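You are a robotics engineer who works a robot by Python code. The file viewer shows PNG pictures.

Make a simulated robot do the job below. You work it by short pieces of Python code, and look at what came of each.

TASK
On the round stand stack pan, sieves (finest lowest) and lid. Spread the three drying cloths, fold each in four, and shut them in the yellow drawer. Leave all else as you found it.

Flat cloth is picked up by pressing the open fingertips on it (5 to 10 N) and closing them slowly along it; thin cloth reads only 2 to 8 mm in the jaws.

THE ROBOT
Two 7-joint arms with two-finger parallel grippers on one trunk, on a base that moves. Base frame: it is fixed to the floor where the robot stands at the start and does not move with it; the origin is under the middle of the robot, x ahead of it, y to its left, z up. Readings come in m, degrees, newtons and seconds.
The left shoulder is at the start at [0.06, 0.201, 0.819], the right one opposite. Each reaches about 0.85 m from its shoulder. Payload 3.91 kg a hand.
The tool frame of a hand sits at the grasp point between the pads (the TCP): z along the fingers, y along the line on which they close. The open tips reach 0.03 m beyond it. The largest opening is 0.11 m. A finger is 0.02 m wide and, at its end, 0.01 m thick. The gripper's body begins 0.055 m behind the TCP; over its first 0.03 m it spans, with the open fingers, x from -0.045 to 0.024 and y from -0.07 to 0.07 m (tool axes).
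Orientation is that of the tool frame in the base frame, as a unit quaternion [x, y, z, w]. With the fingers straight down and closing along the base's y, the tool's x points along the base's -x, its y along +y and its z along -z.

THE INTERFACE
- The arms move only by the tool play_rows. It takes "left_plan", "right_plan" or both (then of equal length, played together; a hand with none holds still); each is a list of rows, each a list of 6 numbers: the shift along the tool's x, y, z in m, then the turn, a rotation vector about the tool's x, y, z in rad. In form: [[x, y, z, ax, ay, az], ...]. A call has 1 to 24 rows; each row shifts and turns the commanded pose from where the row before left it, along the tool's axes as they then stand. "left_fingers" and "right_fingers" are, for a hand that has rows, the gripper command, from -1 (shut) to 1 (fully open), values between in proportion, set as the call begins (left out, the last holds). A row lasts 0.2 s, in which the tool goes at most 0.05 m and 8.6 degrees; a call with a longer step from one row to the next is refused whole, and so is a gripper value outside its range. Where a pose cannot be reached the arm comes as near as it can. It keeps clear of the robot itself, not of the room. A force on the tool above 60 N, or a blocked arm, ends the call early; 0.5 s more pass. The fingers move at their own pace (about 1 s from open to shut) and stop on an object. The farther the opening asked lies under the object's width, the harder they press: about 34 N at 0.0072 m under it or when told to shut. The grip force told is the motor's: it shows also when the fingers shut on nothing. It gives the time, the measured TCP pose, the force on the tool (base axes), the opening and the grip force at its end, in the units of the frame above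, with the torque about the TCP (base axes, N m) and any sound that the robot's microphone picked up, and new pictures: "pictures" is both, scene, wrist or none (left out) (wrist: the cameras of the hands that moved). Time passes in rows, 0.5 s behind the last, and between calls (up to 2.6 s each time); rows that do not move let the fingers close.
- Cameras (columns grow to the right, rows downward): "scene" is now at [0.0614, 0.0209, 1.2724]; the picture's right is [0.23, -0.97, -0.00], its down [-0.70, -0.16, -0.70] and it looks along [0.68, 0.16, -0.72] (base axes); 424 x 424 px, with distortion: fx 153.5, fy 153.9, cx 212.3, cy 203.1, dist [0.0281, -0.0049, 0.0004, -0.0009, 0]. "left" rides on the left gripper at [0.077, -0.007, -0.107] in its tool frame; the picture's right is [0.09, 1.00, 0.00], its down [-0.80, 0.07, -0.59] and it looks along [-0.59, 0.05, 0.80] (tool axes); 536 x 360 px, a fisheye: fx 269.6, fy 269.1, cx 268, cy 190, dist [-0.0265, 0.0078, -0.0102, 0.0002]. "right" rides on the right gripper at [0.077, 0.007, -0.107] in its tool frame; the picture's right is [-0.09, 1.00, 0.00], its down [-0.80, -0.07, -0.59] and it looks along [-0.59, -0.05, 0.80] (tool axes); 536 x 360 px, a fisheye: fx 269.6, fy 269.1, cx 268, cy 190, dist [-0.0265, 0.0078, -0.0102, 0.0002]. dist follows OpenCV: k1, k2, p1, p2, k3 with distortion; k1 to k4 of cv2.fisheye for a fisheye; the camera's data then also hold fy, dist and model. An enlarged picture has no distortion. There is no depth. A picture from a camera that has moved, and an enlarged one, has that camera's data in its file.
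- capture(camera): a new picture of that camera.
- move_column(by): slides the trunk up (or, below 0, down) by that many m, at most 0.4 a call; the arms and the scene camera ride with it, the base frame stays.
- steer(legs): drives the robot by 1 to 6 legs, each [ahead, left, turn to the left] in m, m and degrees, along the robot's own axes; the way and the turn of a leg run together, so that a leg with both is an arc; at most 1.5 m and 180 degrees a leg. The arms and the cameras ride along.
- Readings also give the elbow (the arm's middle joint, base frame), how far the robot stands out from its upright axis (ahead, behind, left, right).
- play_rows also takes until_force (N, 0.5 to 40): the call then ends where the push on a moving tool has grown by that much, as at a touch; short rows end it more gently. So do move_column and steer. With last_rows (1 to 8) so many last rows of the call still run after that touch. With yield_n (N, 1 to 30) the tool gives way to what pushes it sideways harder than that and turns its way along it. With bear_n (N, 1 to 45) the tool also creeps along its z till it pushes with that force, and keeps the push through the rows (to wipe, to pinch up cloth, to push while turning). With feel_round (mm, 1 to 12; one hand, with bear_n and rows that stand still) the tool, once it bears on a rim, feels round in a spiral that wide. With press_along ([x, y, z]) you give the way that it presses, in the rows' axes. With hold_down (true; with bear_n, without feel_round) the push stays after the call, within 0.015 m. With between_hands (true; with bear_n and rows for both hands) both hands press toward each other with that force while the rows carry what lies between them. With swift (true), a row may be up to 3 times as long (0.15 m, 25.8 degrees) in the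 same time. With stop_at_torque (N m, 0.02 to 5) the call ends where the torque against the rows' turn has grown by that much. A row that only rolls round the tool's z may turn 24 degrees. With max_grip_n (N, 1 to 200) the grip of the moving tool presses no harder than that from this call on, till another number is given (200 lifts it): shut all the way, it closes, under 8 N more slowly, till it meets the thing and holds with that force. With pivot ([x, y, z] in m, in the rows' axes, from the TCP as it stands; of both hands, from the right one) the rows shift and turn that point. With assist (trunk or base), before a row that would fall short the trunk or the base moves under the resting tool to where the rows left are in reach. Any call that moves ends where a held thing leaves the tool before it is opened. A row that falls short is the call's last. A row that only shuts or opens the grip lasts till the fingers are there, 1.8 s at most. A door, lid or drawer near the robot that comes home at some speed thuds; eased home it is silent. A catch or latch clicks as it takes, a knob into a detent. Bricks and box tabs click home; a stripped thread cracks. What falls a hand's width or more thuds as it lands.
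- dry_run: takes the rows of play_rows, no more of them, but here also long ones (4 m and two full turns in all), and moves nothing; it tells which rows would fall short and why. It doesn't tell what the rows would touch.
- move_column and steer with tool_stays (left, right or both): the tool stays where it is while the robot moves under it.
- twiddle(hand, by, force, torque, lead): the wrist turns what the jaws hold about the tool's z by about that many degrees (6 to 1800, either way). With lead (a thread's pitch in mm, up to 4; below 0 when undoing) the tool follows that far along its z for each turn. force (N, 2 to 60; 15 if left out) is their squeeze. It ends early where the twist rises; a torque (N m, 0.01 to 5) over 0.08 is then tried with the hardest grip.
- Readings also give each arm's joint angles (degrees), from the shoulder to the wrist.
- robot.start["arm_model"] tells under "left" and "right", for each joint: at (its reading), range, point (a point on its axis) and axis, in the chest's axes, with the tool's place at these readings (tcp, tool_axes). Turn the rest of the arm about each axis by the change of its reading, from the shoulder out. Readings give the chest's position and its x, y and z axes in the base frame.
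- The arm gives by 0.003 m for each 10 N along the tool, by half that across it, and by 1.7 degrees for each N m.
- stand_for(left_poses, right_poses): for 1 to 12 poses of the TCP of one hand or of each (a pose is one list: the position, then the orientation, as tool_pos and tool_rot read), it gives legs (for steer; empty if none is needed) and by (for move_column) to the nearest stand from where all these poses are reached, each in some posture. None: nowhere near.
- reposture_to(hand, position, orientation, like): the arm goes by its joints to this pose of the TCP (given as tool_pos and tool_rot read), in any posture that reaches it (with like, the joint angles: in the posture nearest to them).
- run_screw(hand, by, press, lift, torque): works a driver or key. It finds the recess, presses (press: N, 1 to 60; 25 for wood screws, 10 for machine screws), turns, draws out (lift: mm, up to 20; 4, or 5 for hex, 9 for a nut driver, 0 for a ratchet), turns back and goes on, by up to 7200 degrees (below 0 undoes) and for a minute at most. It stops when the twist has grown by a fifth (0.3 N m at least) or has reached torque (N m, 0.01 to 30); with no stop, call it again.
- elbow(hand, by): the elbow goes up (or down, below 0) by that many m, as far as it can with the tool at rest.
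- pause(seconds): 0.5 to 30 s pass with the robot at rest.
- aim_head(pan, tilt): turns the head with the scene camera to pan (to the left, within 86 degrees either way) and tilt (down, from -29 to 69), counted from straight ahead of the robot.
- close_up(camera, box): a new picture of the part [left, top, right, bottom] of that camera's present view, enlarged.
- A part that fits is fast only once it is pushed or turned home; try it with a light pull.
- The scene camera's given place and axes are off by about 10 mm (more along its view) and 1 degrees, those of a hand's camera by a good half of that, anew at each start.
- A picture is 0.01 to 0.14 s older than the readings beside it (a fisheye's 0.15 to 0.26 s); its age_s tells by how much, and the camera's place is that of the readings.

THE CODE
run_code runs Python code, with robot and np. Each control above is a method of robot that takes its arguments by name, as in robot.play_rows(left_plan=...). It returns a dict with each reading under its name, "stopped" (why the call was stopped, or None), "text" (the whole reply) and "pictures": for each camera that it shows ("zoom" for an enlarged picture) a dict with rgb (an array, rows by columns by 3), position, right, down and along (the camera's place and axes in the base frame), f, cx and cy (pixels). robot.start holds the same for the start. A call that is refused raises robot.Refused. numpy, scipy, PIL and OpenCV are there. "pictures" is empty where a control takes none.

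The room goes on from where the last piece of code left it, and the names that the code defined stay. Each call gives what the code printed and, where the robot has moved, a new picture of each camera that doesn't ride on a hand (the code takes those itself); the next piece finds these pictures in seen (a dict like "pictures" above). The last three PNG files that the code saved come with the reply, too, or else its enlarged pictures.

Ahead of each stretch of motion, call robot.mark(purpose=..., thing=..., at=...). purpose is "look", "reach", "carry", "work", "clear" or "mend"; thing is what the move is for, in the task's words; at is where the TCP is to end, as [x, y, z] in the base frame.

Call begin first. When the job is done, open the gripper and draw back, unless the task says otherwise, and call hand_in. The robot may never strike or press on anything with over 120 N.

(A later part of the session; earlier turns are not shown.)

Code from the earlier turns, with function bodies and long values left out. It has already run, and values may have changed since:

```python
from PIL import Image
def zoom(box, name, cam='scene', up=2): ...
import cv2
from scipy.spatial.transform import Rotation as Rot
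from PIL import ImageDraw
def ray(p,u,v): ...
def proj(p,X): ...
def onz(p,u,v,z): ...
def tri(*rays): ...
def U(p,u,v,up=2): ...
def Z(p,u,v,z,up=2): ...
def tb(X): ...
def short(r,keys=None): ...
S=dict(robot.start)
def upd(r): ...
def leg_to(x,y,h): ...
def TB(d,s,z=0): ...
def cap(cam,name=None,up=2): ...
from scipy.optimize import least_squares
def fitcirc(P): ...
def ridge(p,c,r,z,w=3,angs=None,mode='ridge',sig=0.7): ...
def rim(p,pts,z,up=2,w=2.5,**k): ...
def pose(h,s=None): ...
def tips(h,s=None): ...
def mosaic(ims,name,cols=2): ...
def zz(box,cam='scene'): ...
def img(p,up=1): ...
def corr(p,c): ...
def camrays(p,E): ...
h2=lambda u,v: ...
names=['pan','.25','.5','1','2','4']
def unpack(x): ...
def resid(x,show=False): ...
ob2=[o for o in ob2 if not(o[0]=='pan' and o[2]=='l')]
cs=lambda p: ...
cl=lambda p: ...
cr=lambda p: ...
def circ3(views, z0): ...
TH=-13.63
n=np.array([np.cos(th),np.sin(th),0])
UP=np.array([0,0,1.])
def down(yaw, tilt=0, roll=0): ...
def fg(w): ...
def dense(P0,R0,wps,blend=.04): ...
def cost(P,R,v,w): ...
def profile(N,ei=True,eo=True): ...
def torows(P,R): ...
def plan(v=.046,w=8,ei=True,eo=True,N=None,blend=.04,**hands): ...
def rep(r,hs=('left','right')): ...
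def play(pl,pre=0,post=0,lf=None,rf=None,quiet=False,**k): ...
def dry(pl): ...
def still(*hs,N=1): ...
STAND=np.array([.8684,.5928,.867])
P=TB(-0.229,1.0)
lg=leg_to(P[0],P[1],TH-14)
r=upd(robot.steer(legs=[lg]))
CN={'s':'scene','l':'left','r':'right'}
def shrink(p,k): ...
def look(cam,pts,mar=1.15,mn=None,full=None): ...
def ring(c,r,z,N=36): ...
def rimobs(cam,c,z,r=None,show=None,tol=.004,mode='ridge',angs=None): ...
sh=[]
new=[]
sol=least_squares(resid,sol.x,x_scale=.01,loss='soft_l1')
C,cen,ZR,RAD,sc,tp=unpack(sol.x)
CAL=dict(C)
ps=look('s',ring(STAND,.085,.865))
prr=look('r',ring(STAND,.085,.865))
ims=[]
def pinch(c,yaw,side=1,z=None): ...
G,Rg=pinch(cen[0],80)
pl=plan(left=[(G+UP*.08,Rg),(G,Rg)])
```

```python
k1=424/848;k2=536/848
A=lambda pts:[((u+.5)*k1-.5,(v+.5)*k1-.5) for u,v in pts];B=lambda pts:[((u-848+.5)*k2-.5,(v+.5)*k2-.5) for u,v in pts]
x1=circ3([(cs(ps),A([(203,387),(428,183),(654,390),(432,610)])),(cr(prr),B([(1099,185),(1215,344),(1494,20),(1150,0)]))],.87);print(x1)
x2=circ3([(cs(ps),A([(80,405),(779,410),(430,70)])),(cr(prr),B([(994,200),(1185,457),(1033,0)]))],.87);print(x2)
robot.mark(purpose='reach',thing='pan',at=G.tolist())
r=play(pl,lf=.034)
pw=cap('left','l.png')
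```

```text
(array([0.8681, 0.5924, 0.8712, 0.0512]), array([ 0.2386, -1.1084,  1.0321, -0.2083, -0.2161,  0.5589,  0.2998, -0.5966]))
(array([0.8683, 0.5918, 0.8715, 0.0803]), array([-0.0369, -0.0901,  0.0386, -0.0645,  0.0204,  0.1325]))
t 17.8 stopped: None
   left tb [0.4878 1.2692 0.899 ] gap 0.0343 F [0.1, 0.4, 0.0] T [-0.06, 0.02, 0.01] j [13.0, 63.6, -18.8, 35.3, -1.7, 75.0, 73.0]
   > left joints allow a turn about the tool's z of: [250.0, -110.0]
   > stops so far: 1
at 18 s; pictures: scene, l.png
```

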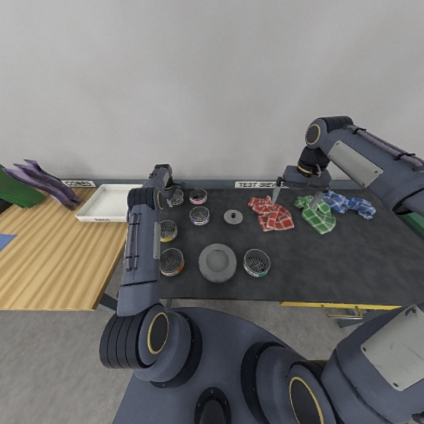

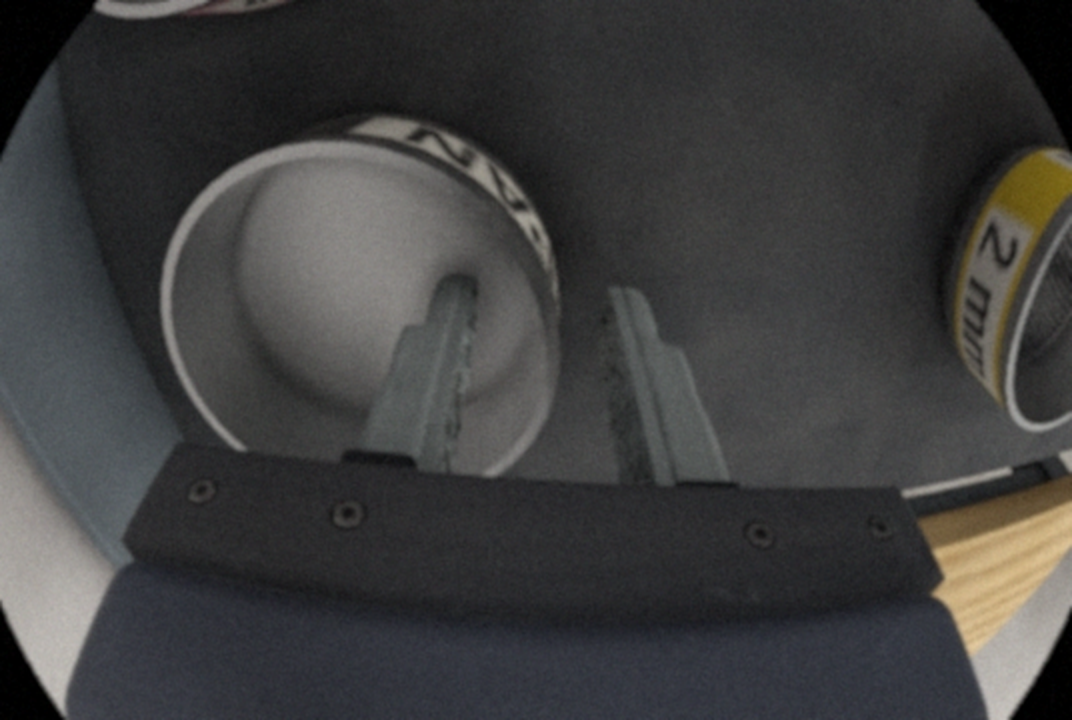

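```python
def heldring(h,c0,show=None,dof=5):
    cam=h[0];P,R=pose(h);c=P+R.apply(c0)
    p=look(cam,ring(c,RAD+.008,c[2]),mar=1.05);g=shrink(p,.4);q=corr(g,CAL[cam])
    E=ridge(q,c,RAD,c[2],6,sig=.9);D=np.array([ray(q,*u)[1] for u in E]);o=q['position']
    def f(x):
        nn=np.array([x[3],x[4],1.]) if len(x)>3 else UP;X=o+D*(((x[:3]-o)@nn)/(D@nn))[:,None];return np.linalg.norm(X-x[:3],axis=1)-RAD
    s=least_squares(f,c,loss='cauchy',f_scale=.0003,x_scale=.01);ok=abs(s.fun)<.0008
    s5=least_squares(f,np.r_[s.x,0,0],loss='cauchy',f_scale=.0003,x_scale=.01)
    if show is not None:
        im=img(p);d=ImageDraw.Draw(im)
        for u,k in zip(E,ok):u=(u+.5)*2.5-.5;d.ellipse([u[0]-1.5,u[1]-1.5,u[0]+1.5,u[1]+1.5],fill='lime' if k else 'red')
        show.append(im)
    print('held: n',ok.sum(),'in tool',R.inv().apply(s.x-P),'base',s.x,'| 5dof',R.inv().apply(s5.x[:3]-P),'tilt deg',np.degrees(s5.x[3:]))
    return R.inv().apply(s.x-P)
sh=[];heldring('left',[0,-RAD,.002],sh)
STAND=np.array([.8682,.5922,.871])
r=play(still('left'),lf=0)
c_t=heldring('left',[0,-RAD,.002],sh)
H=.846
def above(c_t,tgt,yaw,zrim):
    R=down(yaw);return np.r_[tgt[:2],zrim]-R.apply(c_t),R
A_,Ra=above(c_t,STAND,10,STAND[2]+.0505+.012)
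P0,R0=pose('left')
pl=plan(left=[(P0+UP*.085,R0),(np.r_[A_[:2],P0[2]+.085],Ra),(A_,Ra)],blend=.05);dry(pl)
mosaic(sh,'z1.png')
```

```text
held: n 28 in tool [-0.0015 -0.0484  0.0016] base [1.317  0.7569 0.8974] | 5dof [-0.0016 -0.0487  0.0016] tilt deg [ 0.1128 -0.9594]
t 18.5 stopped: None
   left tb [0.4871 1.2697 0.8997] gap 0.003 F [-0.1, -0.4, 0.5] T [0.1, 0.01, 0.01] j [12.9, 63.0, -18.8, 36.4, -1.8, 74.2, 73.0]
   > left joints allow a turn about the tool's z of: [250.0, -110.0]
   > stops so far: 1
held: n 31 in tool [-0.0006 -0.0499  0.0013] base [1.3175 0.7561 0.8986] | 5dof [-0.0007 -0.0508  0.0016] tilt deg [ 0.5482 -1.1618]
dry 15 every row is in reach
at 19 s; pictures: scene, z1.png
```

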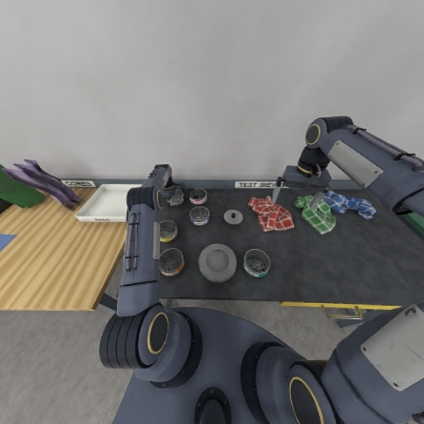

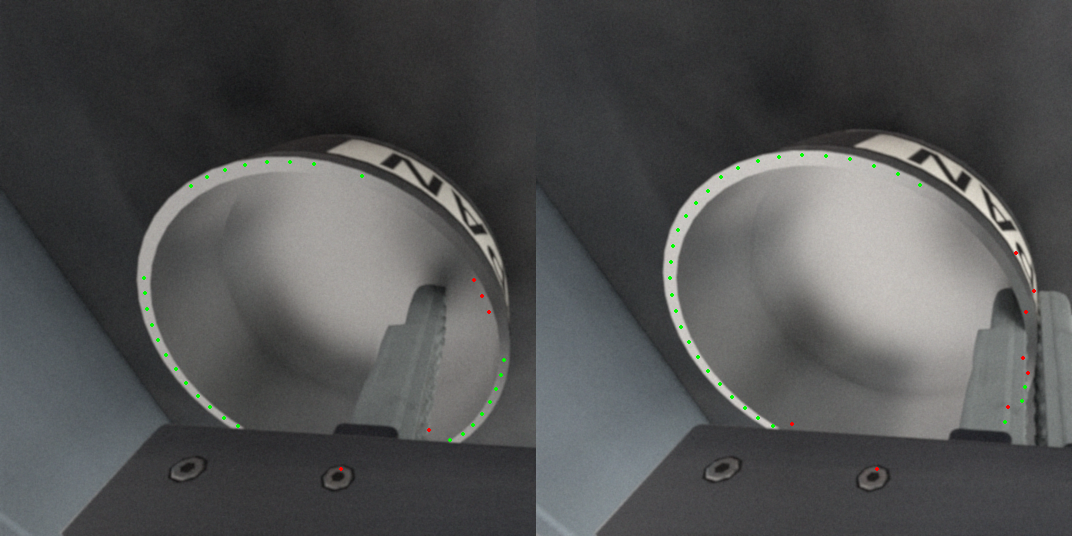

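```python
c_t=np.array([-.0006,-.0507,.0015]);A_,Ra=above(c_t,STAND,10,STAND[2]+.0505+.010)
pl=plan(left=[(P0+UP*.085,R0),(np.r_[A_[:2],P0[2]+.085],Ra),(A_,Ra)],blend=.05)
robot.mark(purpose='carry',thing='pan',at=(A_-UP*.018).tolist())
r=play(pl);print(pose('left')[0]-A_,np.degrees((pose('left')[1]*Ra.inv()).as_rotvec()))
sh=[];c_t=heldring('left',c_t,sh)
P,R=pose('left');c=P+R.apply(c_t)
o=rimobs('s',c,c[2],show=sh);print('scene',o['n'],o['c'],o['r2'],'target',STAND)
sh.append(img(look('r',ring(STAND,.09,.9))))
sh.append(img(look('s',ring(STAND,.09,.89))))
mosaic(sh,'z1.png')
```

```text
t 22.5 stopped: None
   left tb [0.1292 1.0466 0.9331] gap 0.003 F [-0.1, 0.0, -1.5] T [0.1, -0.02, 0.0] j [-26.2, 24.7, -7.7, 125.2, -25.5, 40.0, 63.3]
   > left joints allow a turn about the tool's z of: [270.0, -190.0]
   > stops so far: 1
[0.0003 0.0002 0.0001] [ 0.3398 -0.1254  0.0788]
held: n 19 in tool [-0.0004 -0.0502  0.0017] base [0.8684 0.5929 0.9311] | 5dof [ 0.0022 -0.0487  0.0024] tilt deg [-2.2491  2.6319]
scene 28 [0.8676 0.5911] 0.05133130782630786 target [0.8682 0.5922 0.871 ]
at 23 s; pictures: scene, z1.png
```

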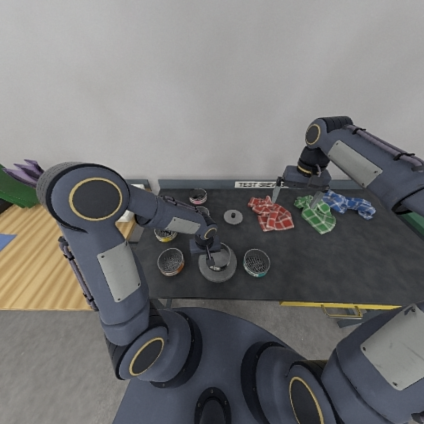

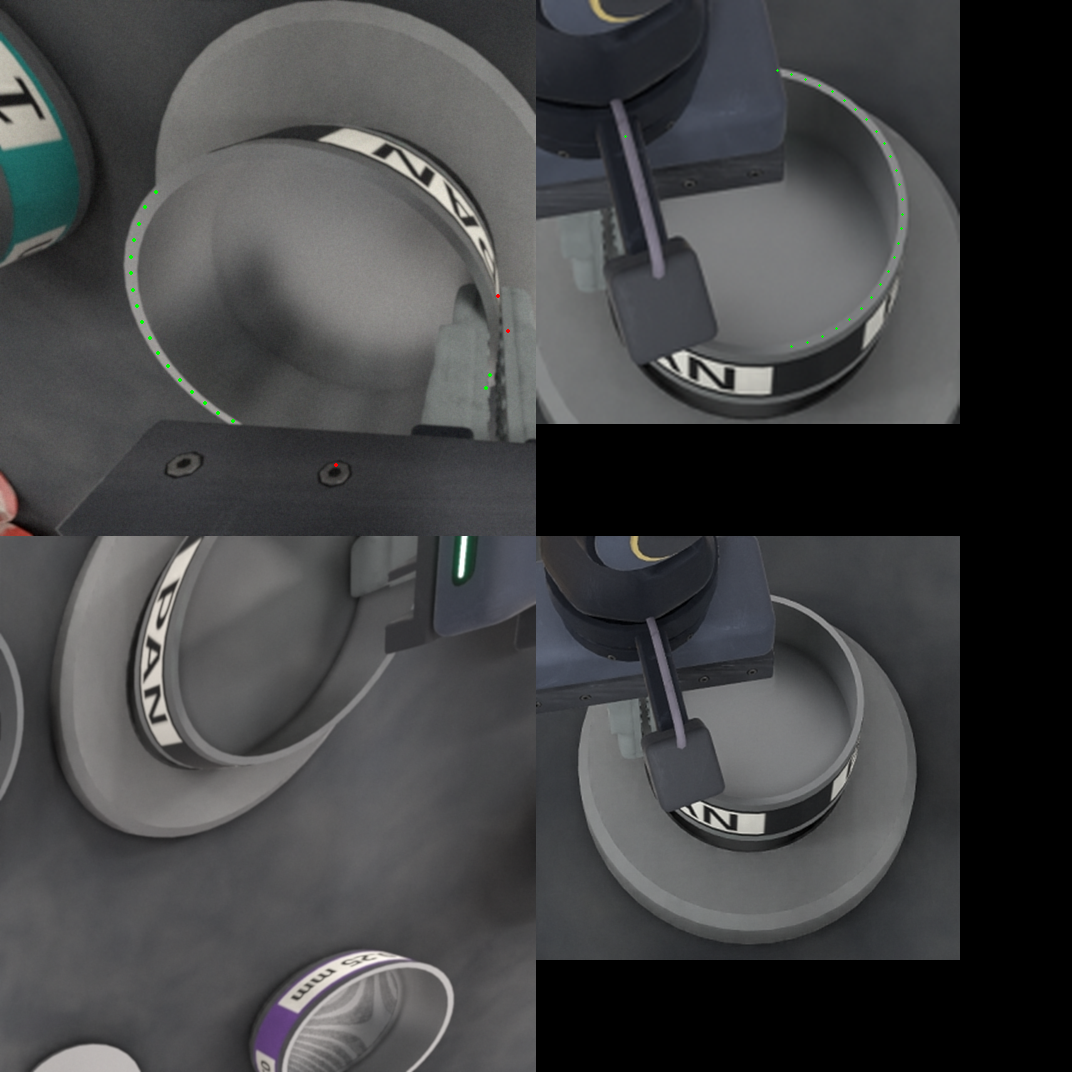

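```python
def lower(h,dxy,Rt,depth,F=4,step=.004):
    P,R=pose(h);N=int(np.ceil(depth/step));Ps=[P]+[P+np.r_[dxy,0]*min(1,(i+1)/1.)-UP*depth*(i+1)/N for i in range(N)]
    return play({h+'_plan':torows(np.array(Ps),Rot.concatenate([R]+[Rt]*N))},until_force=F)
r=lower('left',[.0002,.0002],Ra,.028)
P,R=pose('left');print('rim centre',P+R.apply(c_t))
sh=[img(look('r',ring(STAND,.09,.9))),img(look('s',ring(STAND,.09,.89)))];mosaic(sh,'z1.png')
```

```text
t 24.3 stopped: stopped in row 6 (left hand): the force on the tool changed by as much as was asked; the commanded pose now lies on the row's line, as far along as the tool got
   left tb [0.1292 1.0466 0.9144] gap 0.003 F [0.6, 0.0, -1.0] T [0.12, -0.01, 0.03] j [-25.4, 27.6, -8.5, 126.1, -26.5, 35.7, 63.5]
   > left joints allow a turn about the tool's z of: [270.0, -190.0]
   > stops so far: 1
   > stopped in row 6 (left hand): the force on the tool changed by as much as was asked; the commanded pose now lies on the row's line, as far along as the tool got
rim centre [0.8683 0.5929 0.9128]
at 24 s; pictures: scene, z1.png
```

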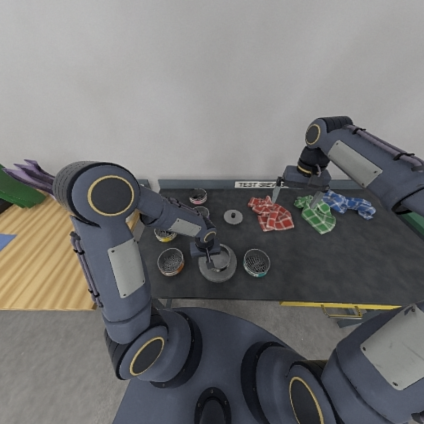

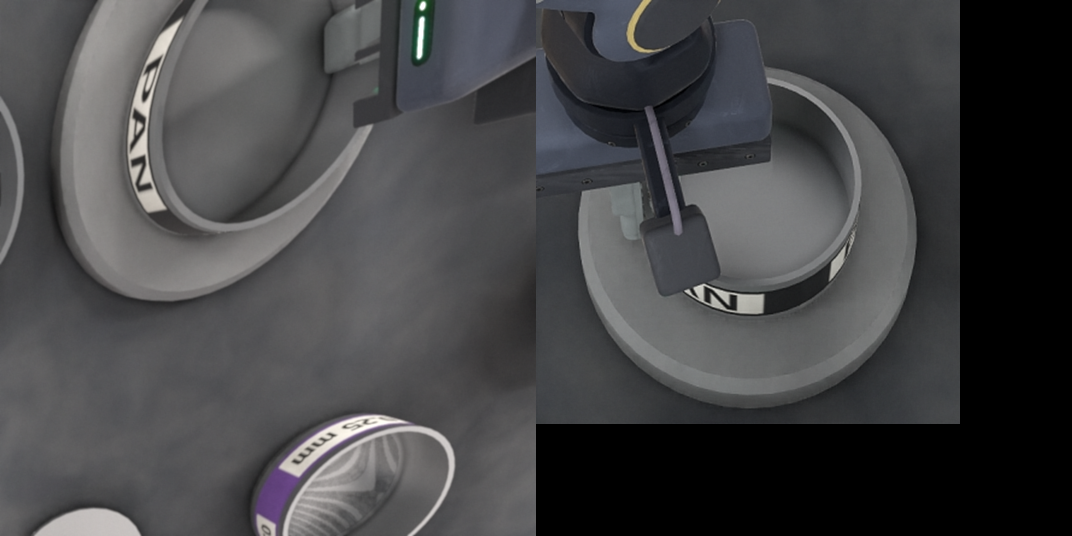

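```python
def fetch(h,nm,yaw,side,label,prev):
    P0,R0=pose(h);G,Rg=pinch(cen[names.index(nm)],yaw,side)
    zt=max(P0[2]+.065,G[2]+.075)
    robot.mark(purpose='reach',thing=label,at=G.tolist())
    pl=plan(blend=.03,**{h:[(np.r_[P0[:2],zt],R0),(np.r_[G[:2],zt if zt<1.0 else (zt+1.0)/2],Rg),(G,Rg)]})
    d=robot.dry_run(**pl)
    if 'every row' not in d['text']:print(d['text']);raise SystemExit
    r=play(pl,pre=prev,**{h[0]+'f':.034});print('err',pose(h)[0]-G)
    return r
def carry(h,c_t,tgt,zrim,yaw,label,zmin=0):
    P0,R0=pose(h);A_,Ra=above(c_t,tgt,yaw,zrim+.0505+.009)
    zt=max(P0[2]+.085,A_[2]+.03)
    robot.mark(purpose='carry',thing=label,at=(A_-UP*.018).tolist())
    pl=plan(blend=.04,**{h:[(np.r_[P0[:2],zt],R0),(np.r_[A_[:2],zt],Ra),(A_,Ra)]})
    d=robot.dry_run(**pl)
    if 'every row' not in d['text']:print(d['text']);raise SystemExit
    r=play(pl);print('err',pose(h)[0]-A_);return Ra
r=fetch('left','.25',10,1,'0.25 mm sieve',3)
sh=[];o=rimobs('s',STAND,.9128,show=sh);print('pan on stand',o['n'],o['c'],o['r2'])
o2=rimobs('r',STAND,.9128,show=sh);print('pan on stand r',o2['n'],o2['c'],o2['r2'])
c_t=heldring('left',[0,-RAD,.002],sh)
mosaic(sh,'z1.png',3)
```

```text
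t 28.0 stopped: None
   left tb [0.38   1.1454 0.8973] gap 0.034 F [0.0, 0.0, 0.0] T [0.0, 0.0, 0.0] j [1.1, 47.1, -9.1, 77.0, -16.1, 54.9, 25.0]
   > left joints allow a turn about the tool's z of: [220.0, -190.0]
   > stops so far: 1
err [ 0.0004  0.0003 -0.0011]
pan on stand 60 [0.8676 0.5918] 0.05144458083237284
pan on stand r 25 [0.8676 0.5906] 0.051415495106083606
held: n 40 in tool [ 0.001  -0.0497  0.0008] base [1.1339 0.6303 0.8966] | 5dof [ 0.001  -0.0497  0.0009] tilt deg [-0.0523  0.0341]
at 28 s; pictures: scene, z1.png
```

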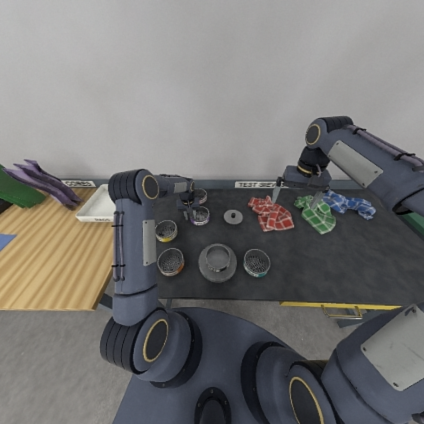

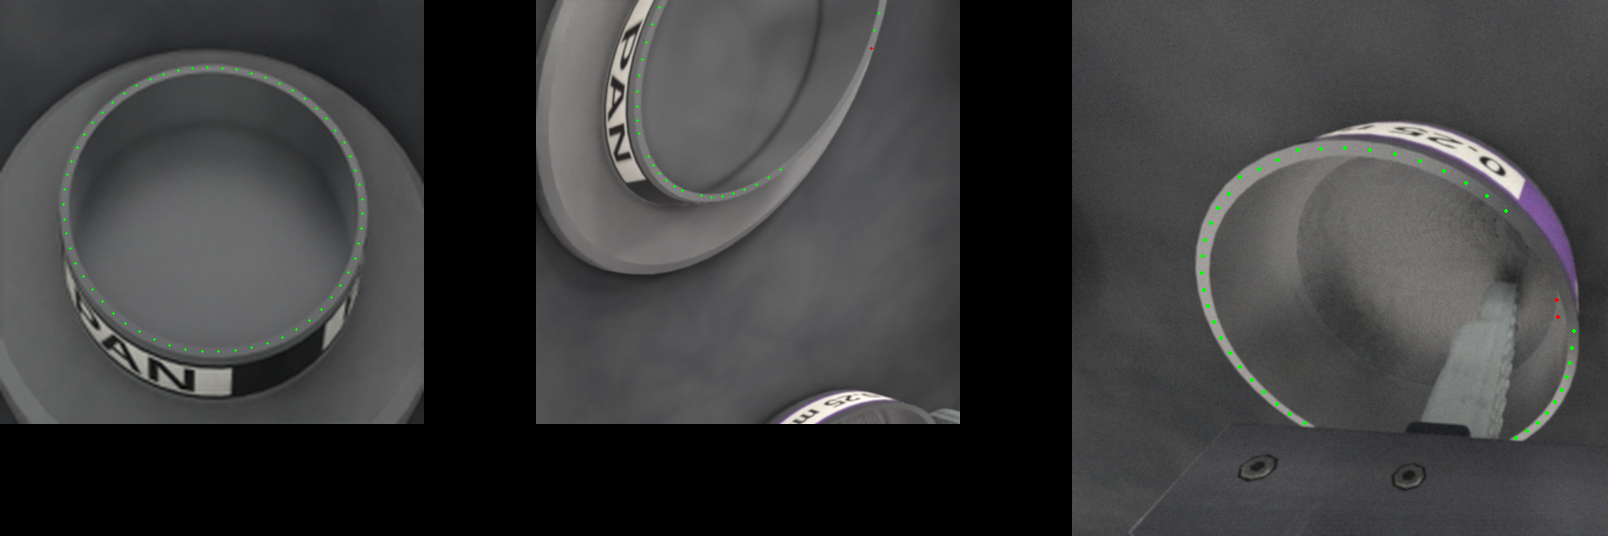

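```python
OFF={'left':np.array([.0007,.001]),'right':np.zeros(2)}
def grip_and_stack(h,side,yaw,label,top,zrim):
    r=play(still(h),**{h[0]+'f':0});assert .0015<S[h+'_finger_gap']<.006
    sh=[];c_t=heldring(h,[0,-side*RAD,.002],sh)
    if abs(c_t[0])>.004 or abs(c_t[1]+side*RAD)>.003: mosaic(sh,'z1.png');raise SystemExit('odd hold')
    Ra=carry(h,c_t,top+OFF[h],zrim,yaw,label)
    P,R=pose(h);c=P+R.apply(c_t);o=rimobs('s',c,c[2],show=sh);dxy=((top-o['c'])+(top+OFF[h]-c[:2]))/2
    print('scene n',o['n'],'off',(top-o['c'])*1e3,'kin off',(top+OFF[h]-c[:2])*1e3)
    if np.linalg.norm(dxy)>.003: mosaic(sh,'z1.png');raise SystemExit('off centre')
    r=lower(h,dxy,Ra,.026);P,R=pose(h);c=P+R.apply(c_t);print('rim centre',c,'pitch',c[2]-zrim)
    sh.append(img(look('s',ring(c,.085,c[2]-.03))));mosaic(sh,'z1.png',3);return c
c=grip_and_stack('left',1,10,'0.25 mm sieve',o['c'],.9128)
```

```text
t 29.0 stopped: None
   left tb [0.38   1.1454 0.8976] gap 0.0032 F [-0.3, -0.2, 0.1] T [0.04, 0.0, 0.0] j [1.1, 47.1, -9.1, 76.9, -16.1, 55.1, 25.0]
   > left joints allow a turn about the tool's z of: [220.0, -190.0]
   > stops so far: 1
held: n 28 in tool [-0.0007 -0.0507 -0.0003] base [1.1356 0.6293 0.8979] | 5dof [-0.0007 -0.0507 -0.0004] tilt deg [ 0.0021 -0.0512]
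t 31.6 stopped: None
   left tb [0.1281 1.0464 0.9714] gap 0.0032 F [-0.3, 0.3, -1.4] T [0.03, -0.03, 0.0] j [-27.9, 19.0, -6.6, 123.2, -23.1, 47.8, 61.6]
   > left joints allow a turn about the tool's z of: [270.0, -200.0]
   > stops so far: 1
err [-0.0008 -0.0005 -0.0006]
scene n 28 off [0.1597 0.3801] kin off [0.8491 0.4725]
t 33.5 stopped: stopped in row 7 (left hand): the force on the tool changed by as much as was asked; the commanded pose now lies on the row's line, as far along as the tool got
   left tb [0.1288 1.0465 0.9521] gap 0.0032 F [0.2, 0.0, -0.4] T [0.06, 0.0, 0.0] j [-26.6, 21.4, -7.2, 124.5, -23.5, 43.3, 61.2]
   > left joints allow a turn about the tool's z of: [270.0, -190.0]
   > stops so far: 1
   > stopped in row 7 (left hand): the force on the tool changed by as much as was asked; the commanded pose now lies on the row's line, as far along as the tool got
rim centre [0.8682 0.5924 0.9527] pitch 0.03994518881747722
at 34 s; pictures: scene, z1.png
```

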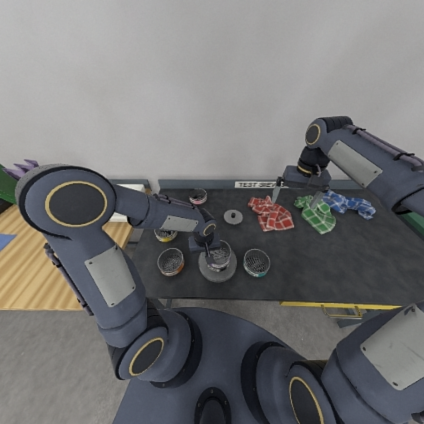

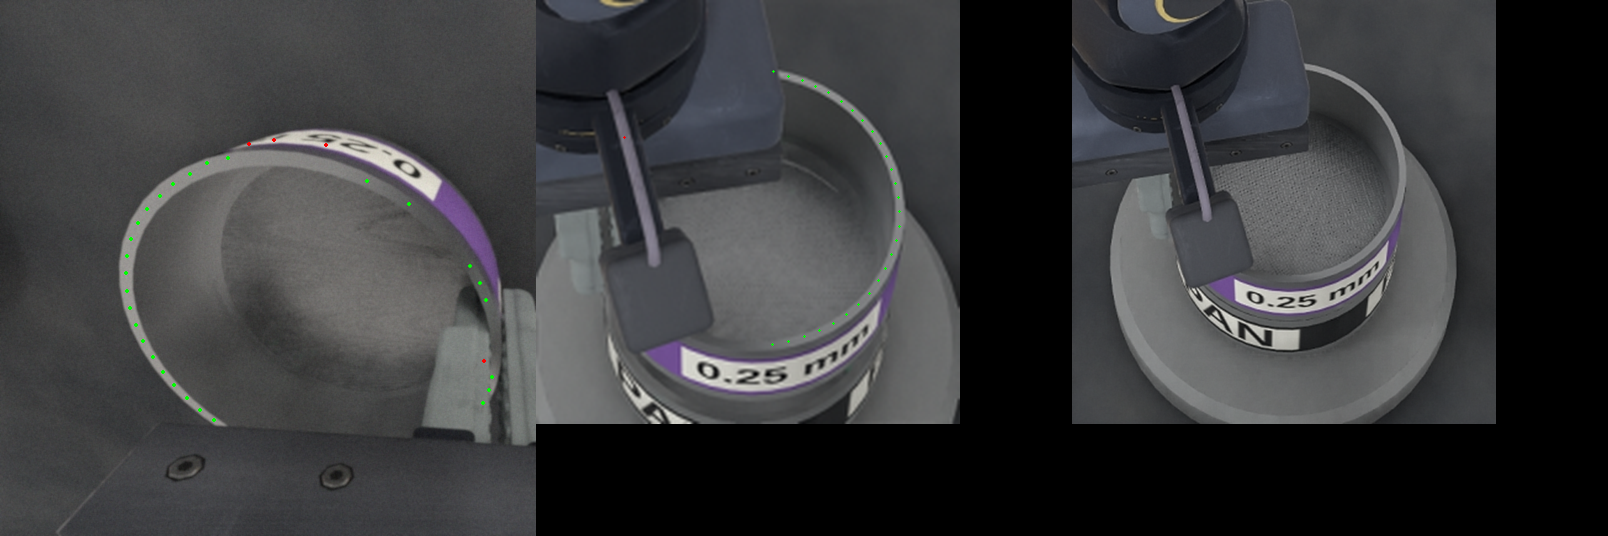

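```python
zr=c[2]
r=fetch('left','.5',0,1,'0.5 mm sieve',3)
sh=[];o=rimobs('s',c,zr,show=sh);print('top',o['n'],o['c'],o['r2'])
assert o['n']>35
c=grip_and_stack('left',1,10,'0.5 mm sieve',o['c'],zr)
```

```text
t 37.0 stopped: None
   left tb [0.1277 1.2519 0.8985] gap 0.0343 F [0.0, -0.1, 0.7] T [0.0, -0.01, -0.01] j [-0.6, 14.1, -26.5, 132.2, -25.0, 29.1, 9.6]
   > left joints allow a turn about the tool's z of: [200.0, -250.0]
   > stops so far: 1
err [0.0004 0.0006 0.0001]
top 60 [0.8674 0.5917] 0.051341338096279894
t 37.8 stopped: None
   left tb [0.1277 1.2525 0.8987] gap 0.003 F [0.0, 0.3, 0.4] T [0.03, -0.06, 0.01] j [-0.6, 13.9, -26.7, 132.3, -25.3, 28.8, 9.7]
   > left joints allow a turn about the tool's z of: [200.0, -250.0]
   > stops so far: 1
held: n 31 in tool [-0.0004 -0.0507  0.0001] base [0.9065 0.794  0.8985] | 5dof [-0.0002 -0.0508 -0.0001] tilt deg [-0.5444 -0.3143]
t 40.3 stopped: None
   left tb [0.1289 1.0463 1.0118] gap 0.003 F [-0.2, 0.4, -1.6] T [0.04, -0.03, 0.0] j [-25.0, 14.1, -1.0, 119.6, -21.6, 56.9, 60.4]
   > left joints allow a turn about the tool's z of: [240.0, -120.0]
   > stops so far: 1
err [-0.0002 -0.0006 -0.0006]
scene n 28 off [0.2046 0.3612] kin off [0.4294 0.5849]
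t 42.2 stopped: stopped in row 7 (left hand): the force on the tool changed by as much as was asked; the commanded pose now lies on the row's line, as far along as the tool got
   left tb [0.1295 1.0467 0.9927] gap 0.003 F [-0.1, 0.4, -1.1] T [-0.01, -0.04, 0.01] j [-24.6, 16.1, -1.8, 121.5, -23.1, 52.7, 62.0]
   > left joints allow a turn about the tool's z of: [280.0, -200.0]
   > stops so far: 1
   > stopped in row 7 (left hand): the force on the tool changed by as much as was asked; the commanded pose now lies on the row's line, as far along as the tool got
rim centre [0.8688 0.5923 0.9925] pitch 0.039706716782009766
at 42 s; pictures: scene, z1.png
```

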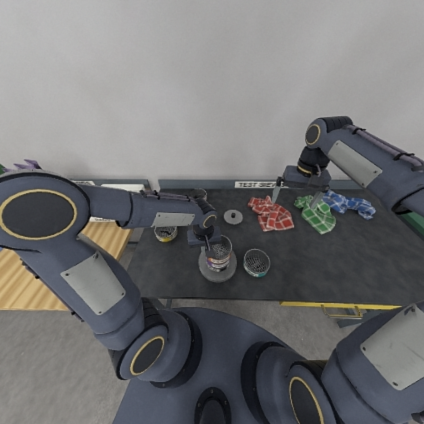

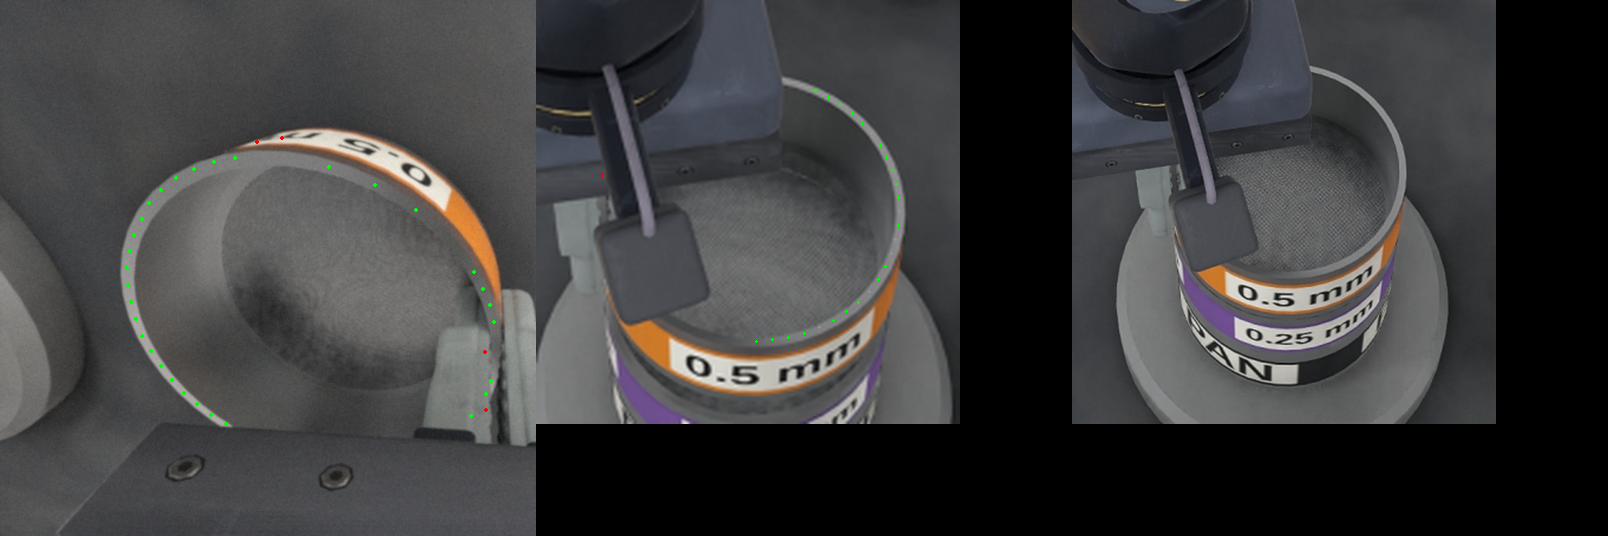

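```python
zr=c[2]
P0,R0=pose('left');GL,RL=pinch(cen[names.index('2')],0,1);GR,RR=pinch(cen[names.index('1')],-10,-1)
pl=plan(blend=.03,left=[(P0+UP*.065,R0),(np.r_[GL[:2],1.02],RL),(GL,RL)],right=[(GR+UP*.09,RR),(GR,RR)])
d=dry(pl);assert 'every row' in d['text']
robot.mark(purpose='reach',thing='1 mm sieve (right hand), 2 mm sieve (left hand)',at=GR.tolist())
r=play(pl,pre=3,lf=.034,rf=.034)
sh=[];o=rimobs('s',c,zr,show=sh);print('top',o['n'],o['c'],o['r2'])
ct=heldring('right',[0,RAD,.002],sh);ct=heldring('left',[0,-RAD,.002],sh);mosaic(sh,'z1.png',3)
```

```text
dry 12 every row is in reach
t 47.2 stopped: None
   left tb [0.2868 1.3103 0.8977] gap 0.034 F [-0.4, 0.0, 0.3] T [-0.01, -0.04, 0.01] j [14.7, 30.8, -16.5, 97.0, -12.7, 44.2, -6.5]
   right tb [0.1173 0.779  0.8992] gap 0.0338 F [-0.2, 0.4, 0.5] T [-0.05, -0.03, 0.0] j [-11.1, 32.7, 0.9, 117.7, -33.5, 38.9, 36.9]
   > left joints allow a turn about the tool's z of: [190.0, -230.0]
   > right joints allow a turn about the tool's z of: [220.0, -240.0]
   > stops so far: 1
top 60 [0.8679 0.5913] 0.05132351212057675
held: n 41 in tool [0.0006 0.0506 0.0004] base [0.8164 0.4323 0.8985] | 5dof [0.0006 0.0507 0.0005] tilt deg [-0.1065  0.1444]
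held: n 40 in tool [ 0.0007 -0.0514 -0.0003] base [1.0737 0.8122 0.8983] | 5dof [ 0.0009 -0.0516 -0.0004] tilt deg [-0.3939 -0.3675]
at 47 s; pictures: scene, z1.png
```

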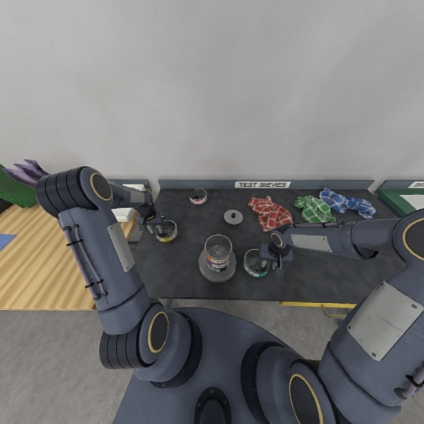

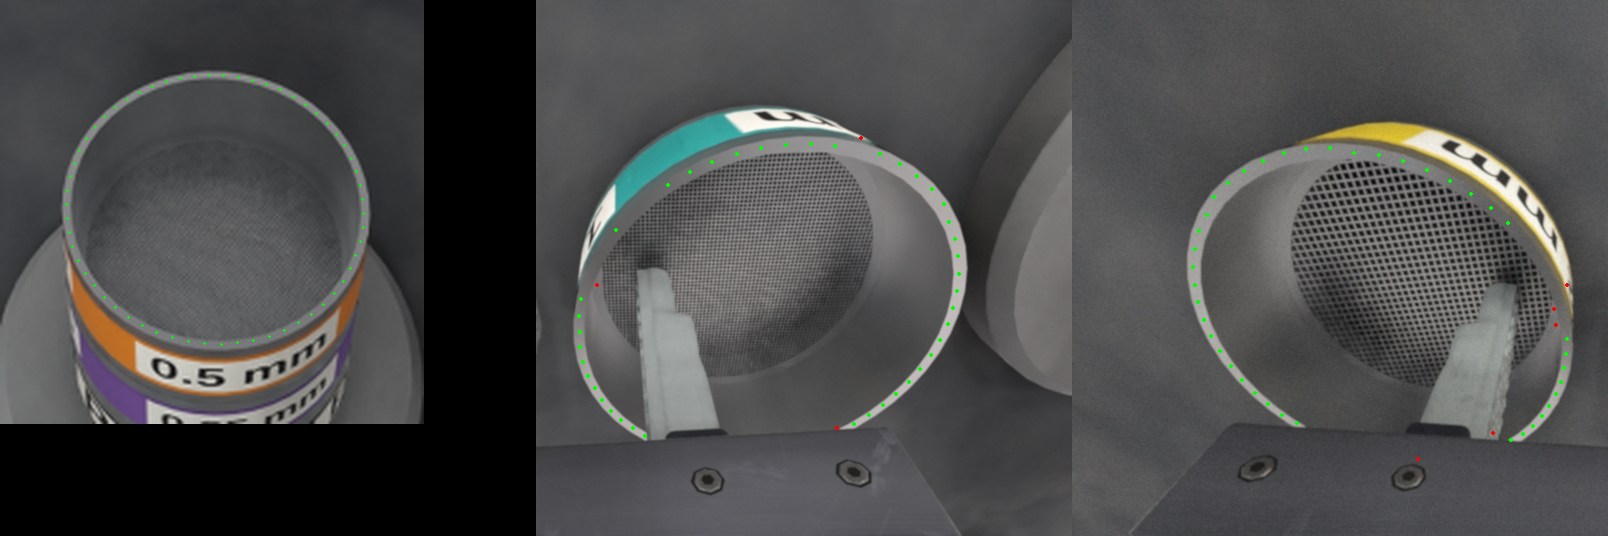

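```python
OFF['right']=np.array([-.0007,0])
c=grip_and_stack('right',-1,-10,'1 mm sieve',o['c'],zr)
```

```text
t 48.2 stopped: None
   right tb [0.1173 0.7793 0.8997] gap 0.0035 F [0.0, 0.3, 0.5] T [0.03, -0.03, 0.04] j [-11.0, 32.6, 1.0, 117.6, -33.3, 39.0, 36.7]
   > right joints allow a turn about the tool's z of: [220.0, -240.0]
   > stops so far: 1
held: n 31 in tool [-0.0007  0.0505  0.0013] base [0.8174 0.432  0.8983] | 5dof [-0.0011  0.0509  0.0029] tilt deg [-0.6227 -1.3109]
t 50.8 stopped: None
   right tb [0.128  0.9463 1.0532] gap 0.0035 F [0.2, 0.2, -1.3] T [-0.09, 0.06, 0.0] j [-32.8, 29.7, 13.1, 99.3, -22.5, 68.0, 53.5]
   > right joints allow a turn about the tool's z of: [190.0, -260.0]
   > stops so far: 1
err [-0.      0.0005 -0.    ]
scene n 31 off [ 1.1133 -1.5211] kin off [-0.0707 -0.4174]
t 52.7 stopped: stopped in row 7 (right hand): the force on the tool changed by as much as was asked; the commanded pose now lies on the row's line, as far along as the tool got
   right tb [0.1294 0.9449 1.0337] gap 0.0035 F [0.2, 0.2, -1.2] T [-0.11, 0.05, -0.01] j [-30.7, 31.2, 14.3, 101.2, -24.0, 64.8, 53.9]
   > right joints allow a turn about the tool's z of: [190.0, -260.0]
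   > stops so far: 1
   > stopped in row 7 (right hand): the force on the tool changed by as much as was asked; the commanded pose now lies on the row's line, as far along as the tool got
rim centre [0.8679 0.5902 1.0325] pitch 0.04006233461515096
at 53 s; pictures: scene, z1.png
```

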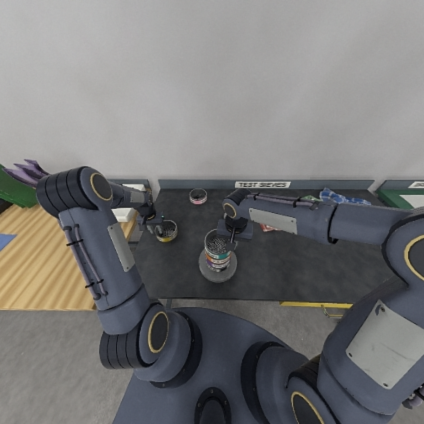

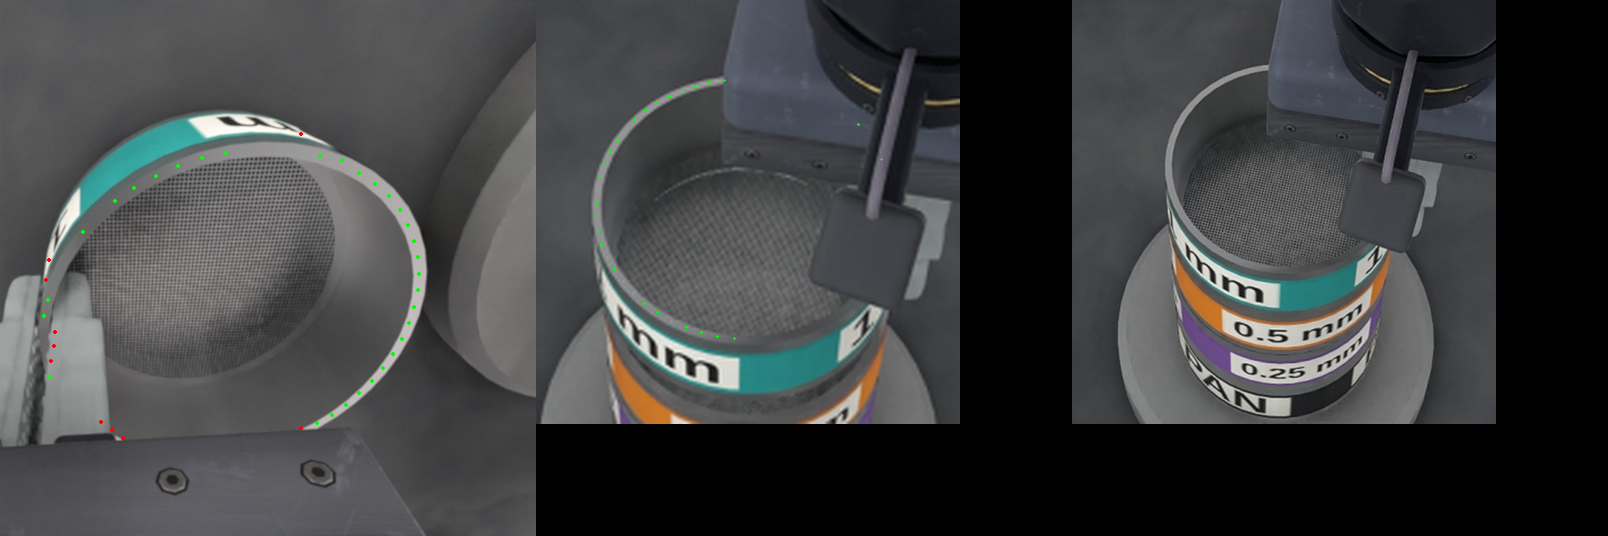

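```python
zr=c[2]
P0,R0=pose('right');W=TB(.33,.82,.975)
pl=plan(blend=.03,right=[(P0+UP*.065,R0),(TB(.22,.84,1.08),down(0)),(W,down(0))])
d=dry(pl);assert 'every row' in d['text']
robot.mark(purpose='reach',thing='lid',at=W.tolist())
r=play(pl,pre=3,rf=.045)
sh=[];o=rimobs('s',c,zr,show=sh);print('top',o['n'],o['c'],o['r2']);assert o['n']>35
robot.mark(purpose='reach',thing='2 mm sieve',at=GL.tolist())
c=grip_and_stack('left',1,10,'2 mm sieve',o['c'],zr)
```

```text
dry 9 every row is in reach
t 56.0 stopped: None
   right tb [0.3286 0.8194 0.9743] gap 0.0448 F [-0.1, 0.4, 0.2] T [-0.06, -0.01, -0.01] j [-13.8, 54.9, 9.3, 62.3, -27.6, 72.4, 17.4]
   > right joints allow a turn about the tool's z of: [190.0, -200.0]
   > stops so far: 1
top 60 [0.8675 0.5917] 0.051167961470138565
t 57.5 stopped: None
   left tb [0.2869 1.3108 0.8977] gap 0.0022 F [0.1, 0.7, 0.1] T [0.05, -0.01, 0.01] j [14.6, 30.7, -16.6, 97.1, -12.9, 44.1, -6.4]
   > left joints allow a turn about the tool's z of: [190.0, -230.0]
   > stops so far: 1
held: n 33 in tool [ 0.0001 -0.0509 -0.0005] base [1.0748 0.8131 0.8983] | 5dof [ 0.0004 -0.051  -0.0013] tilt deg [-0.7018 -0.954 ]
t 60.7 stopped: None
   left tb [0.1282 1.0462 1.0921] gap 0.0022 F [0.1, 0.0, -1.5] T [0.08, 0.01, 0.01] j [-24.5, 7.5, 4.8, 110.8, -18.9, 72.8, 59.9]
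   > left joints allow a turn about the tool's z of: [230.0, -110.0]
   > stops so far: 1
err [-0.0015 -0.0006  0.0005]
scene n 31 off [ 0.7166 -0.0628] kin off [1.4067 0.6406]
t 62.7 stopped: stopped in row 7 (left hand): the force on the tool changed by as much as was asked; the commanded pose now lies on the row's line, as far along as the tool got
   left tb [0.1301 1.0469 1.072 ] gap 0.0022 F [-0.1, 0.0, -0.5] T [0.07, -0.04, 0.0] j [-23.7, 8.7, 4.2, 113.2, -19.7, 68.8, 59.9]
   > left joints allow a turn about the tool's z of: [230.0, -110.0]
   > stops so far: 1
   > stopped in row 7 (left hand): the force on the tool changed by as much as was asked; the commanded pose now lies on the row's line, as far along as the tool got
rim centre [0.8688 0.5923 1.0725] pitch 0.039944152673425215
at 63 s; pictures: scene, z1.png
```

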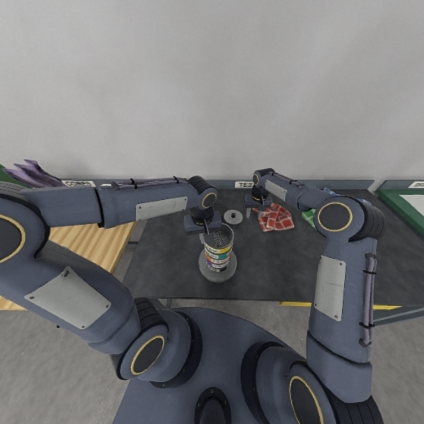

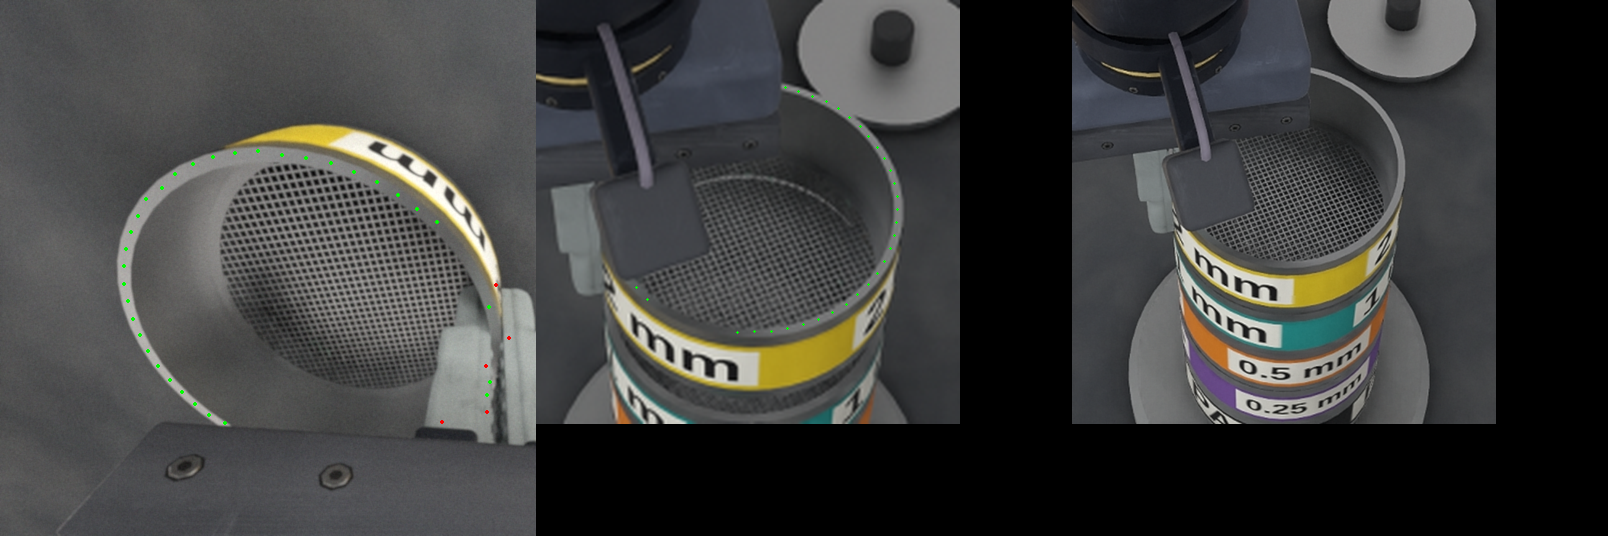

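```python
zr=c[2]
P0,R0=pose('left');G,Rg=pinch(cen[names.index('4')],80,1)
pl=plan(blend=.03,left=[(P0+UP*.06,R0),(TB(.27,1.11,1.12),down(35)),(G+UP*.06,Rg,.025),(G,Rg)])
d=dry(pl);assert 'every row' in d['text']
robot.mark(purpose='reach',thing='4 mm sieve',at=G.tolist())
r=play(pl,pre=3,lf=.034)
sh=[];o=rimobs('s',c,zr,show=sh);print('top',o['n'],o['c'],o['r2']);assert o['n']>35
ct=heldring('left',[0,-RAD,.002],sh)
sh.append(img(look('r',ring([1.101,.4429],.06,.87))));mosaic(sh,'z1.png',3)
```

```text
dry 14 every row is in reach
t 67.0 stopped: None
   left tb [0.4988 1.1244 0.899 ] gap 0.034 F [0.2, 0.2, 0.1] T [-0.03, 0.02, 0.01] j [2.5, 70.1, -13.1, 30.4, -7.6, 77.5, 87.5]
   > left joints allow a turn about the tool's z of: [270.0, -90.0]
   > stops so far: 1
top 60 [0.8675 0.5921] 0.05129997035220913
held: n 24 in tool [-0.0029 -0.0481  0.0029] base [1.2938 0.6146 0.8962] | 5dof [-0.0025 -0.0485  0.0024] tilt deg [ 0.8179 -0.8464]
at 67 s; pictures: scene, z1.png
```

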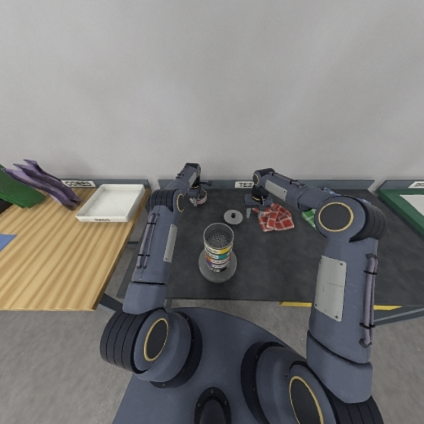

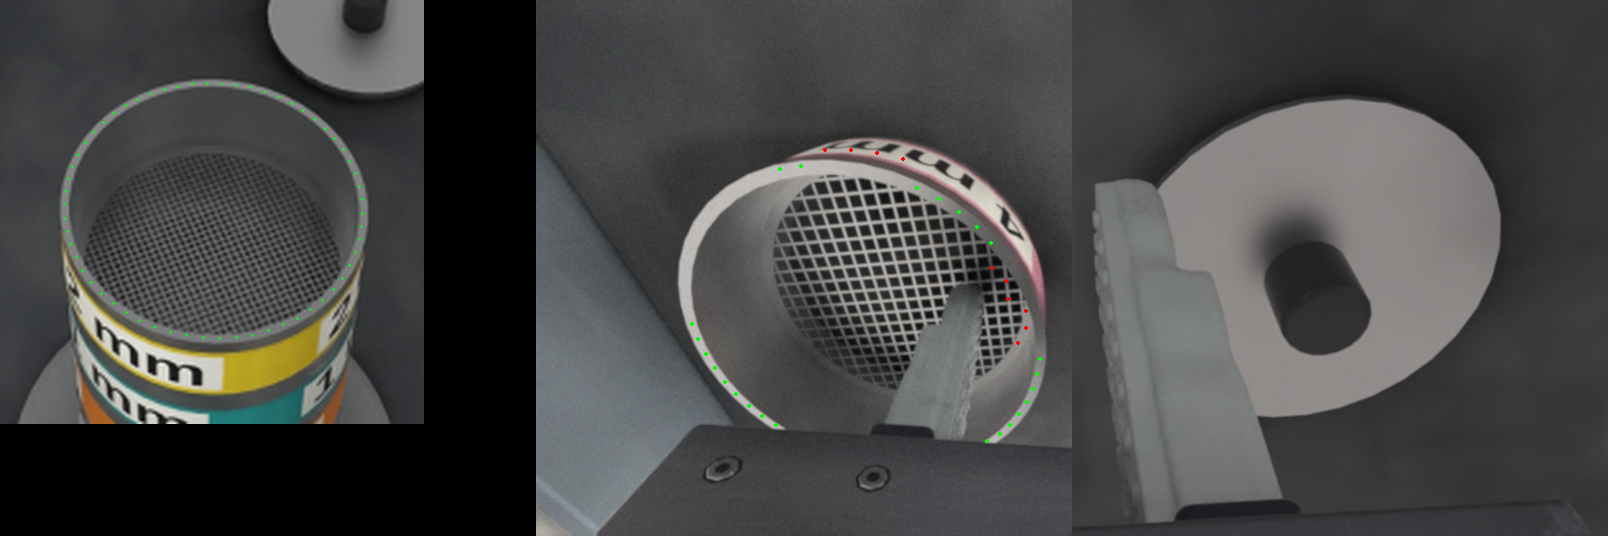

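```python
def carry(h,c_t,tgt,zrim,yaw,label,zmin=0):
    P0,R0=pose(h);A_,Ra=above(c_t,tgt,yaw,zrim+.0505+.009)
    zt=A_[2]+.03
    robot.mark(purpose='carry',thing=label,at=(A_-UP*.018).tolist())
    pl=plan(blend=.04,**{h:[(P0+UP*.035-n*.003,R0,.02),(TB(.31,1.11,zt),down(35)),(np.r_[A_[:2],zt],Ra),(A_,Ra)]})
    d=robot.dry_run(**pl)
    if 'every row' not in d['text']:print(d['text']);raise SystemExit
    r=play(pl);print('err',pose(h)[0]-A_);return Ra
OFF['left']=np.array([.0009,.0006])
c=grip_and_stack('left',1,10,'4 mm sieve',o['c'],zr)
```

```text
t 67.8 stopped: None
   left tb [0.4983 1.1245 0.8988] gap 0.0027 F [0.0, 0.2, 0.4] T [-0.08, 0.08, -0.02] j [2.5, 70.0, -13.1, 30.4, -7.6, 77.6, 87.5]
   > left joints allow a turn about the tool's z of: [270.0, -90.0]
   > stops so far: 1
held: n 22 in tool [ 0.0012 -0.0445 -0.0047] base [1.2884 0.6125 0.9035] | 5dof [-0.0003 -0.0479  0.0017] tilt deg [-3.9951 -1.3608]
Traceback (most recent call last):
  File "code30", line 11, in <module>
    c=grip_and_stack('left',1,10,'4 mm sieve',o['c'],zr)
  File "code24", line 6, in grip_and_stack
    if abs(c_t[0])>.004 or abs(c_t[1]+side*RAD)>.003: mosaic(sh,'z1.png');raise SystemExit('odd hold')
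                                                                          ^^^^^^^^^^^^^^^^^^^^^^^^^^^^
SystemExit: odd hold
at 68 s; pictures: scene, z1.png
```

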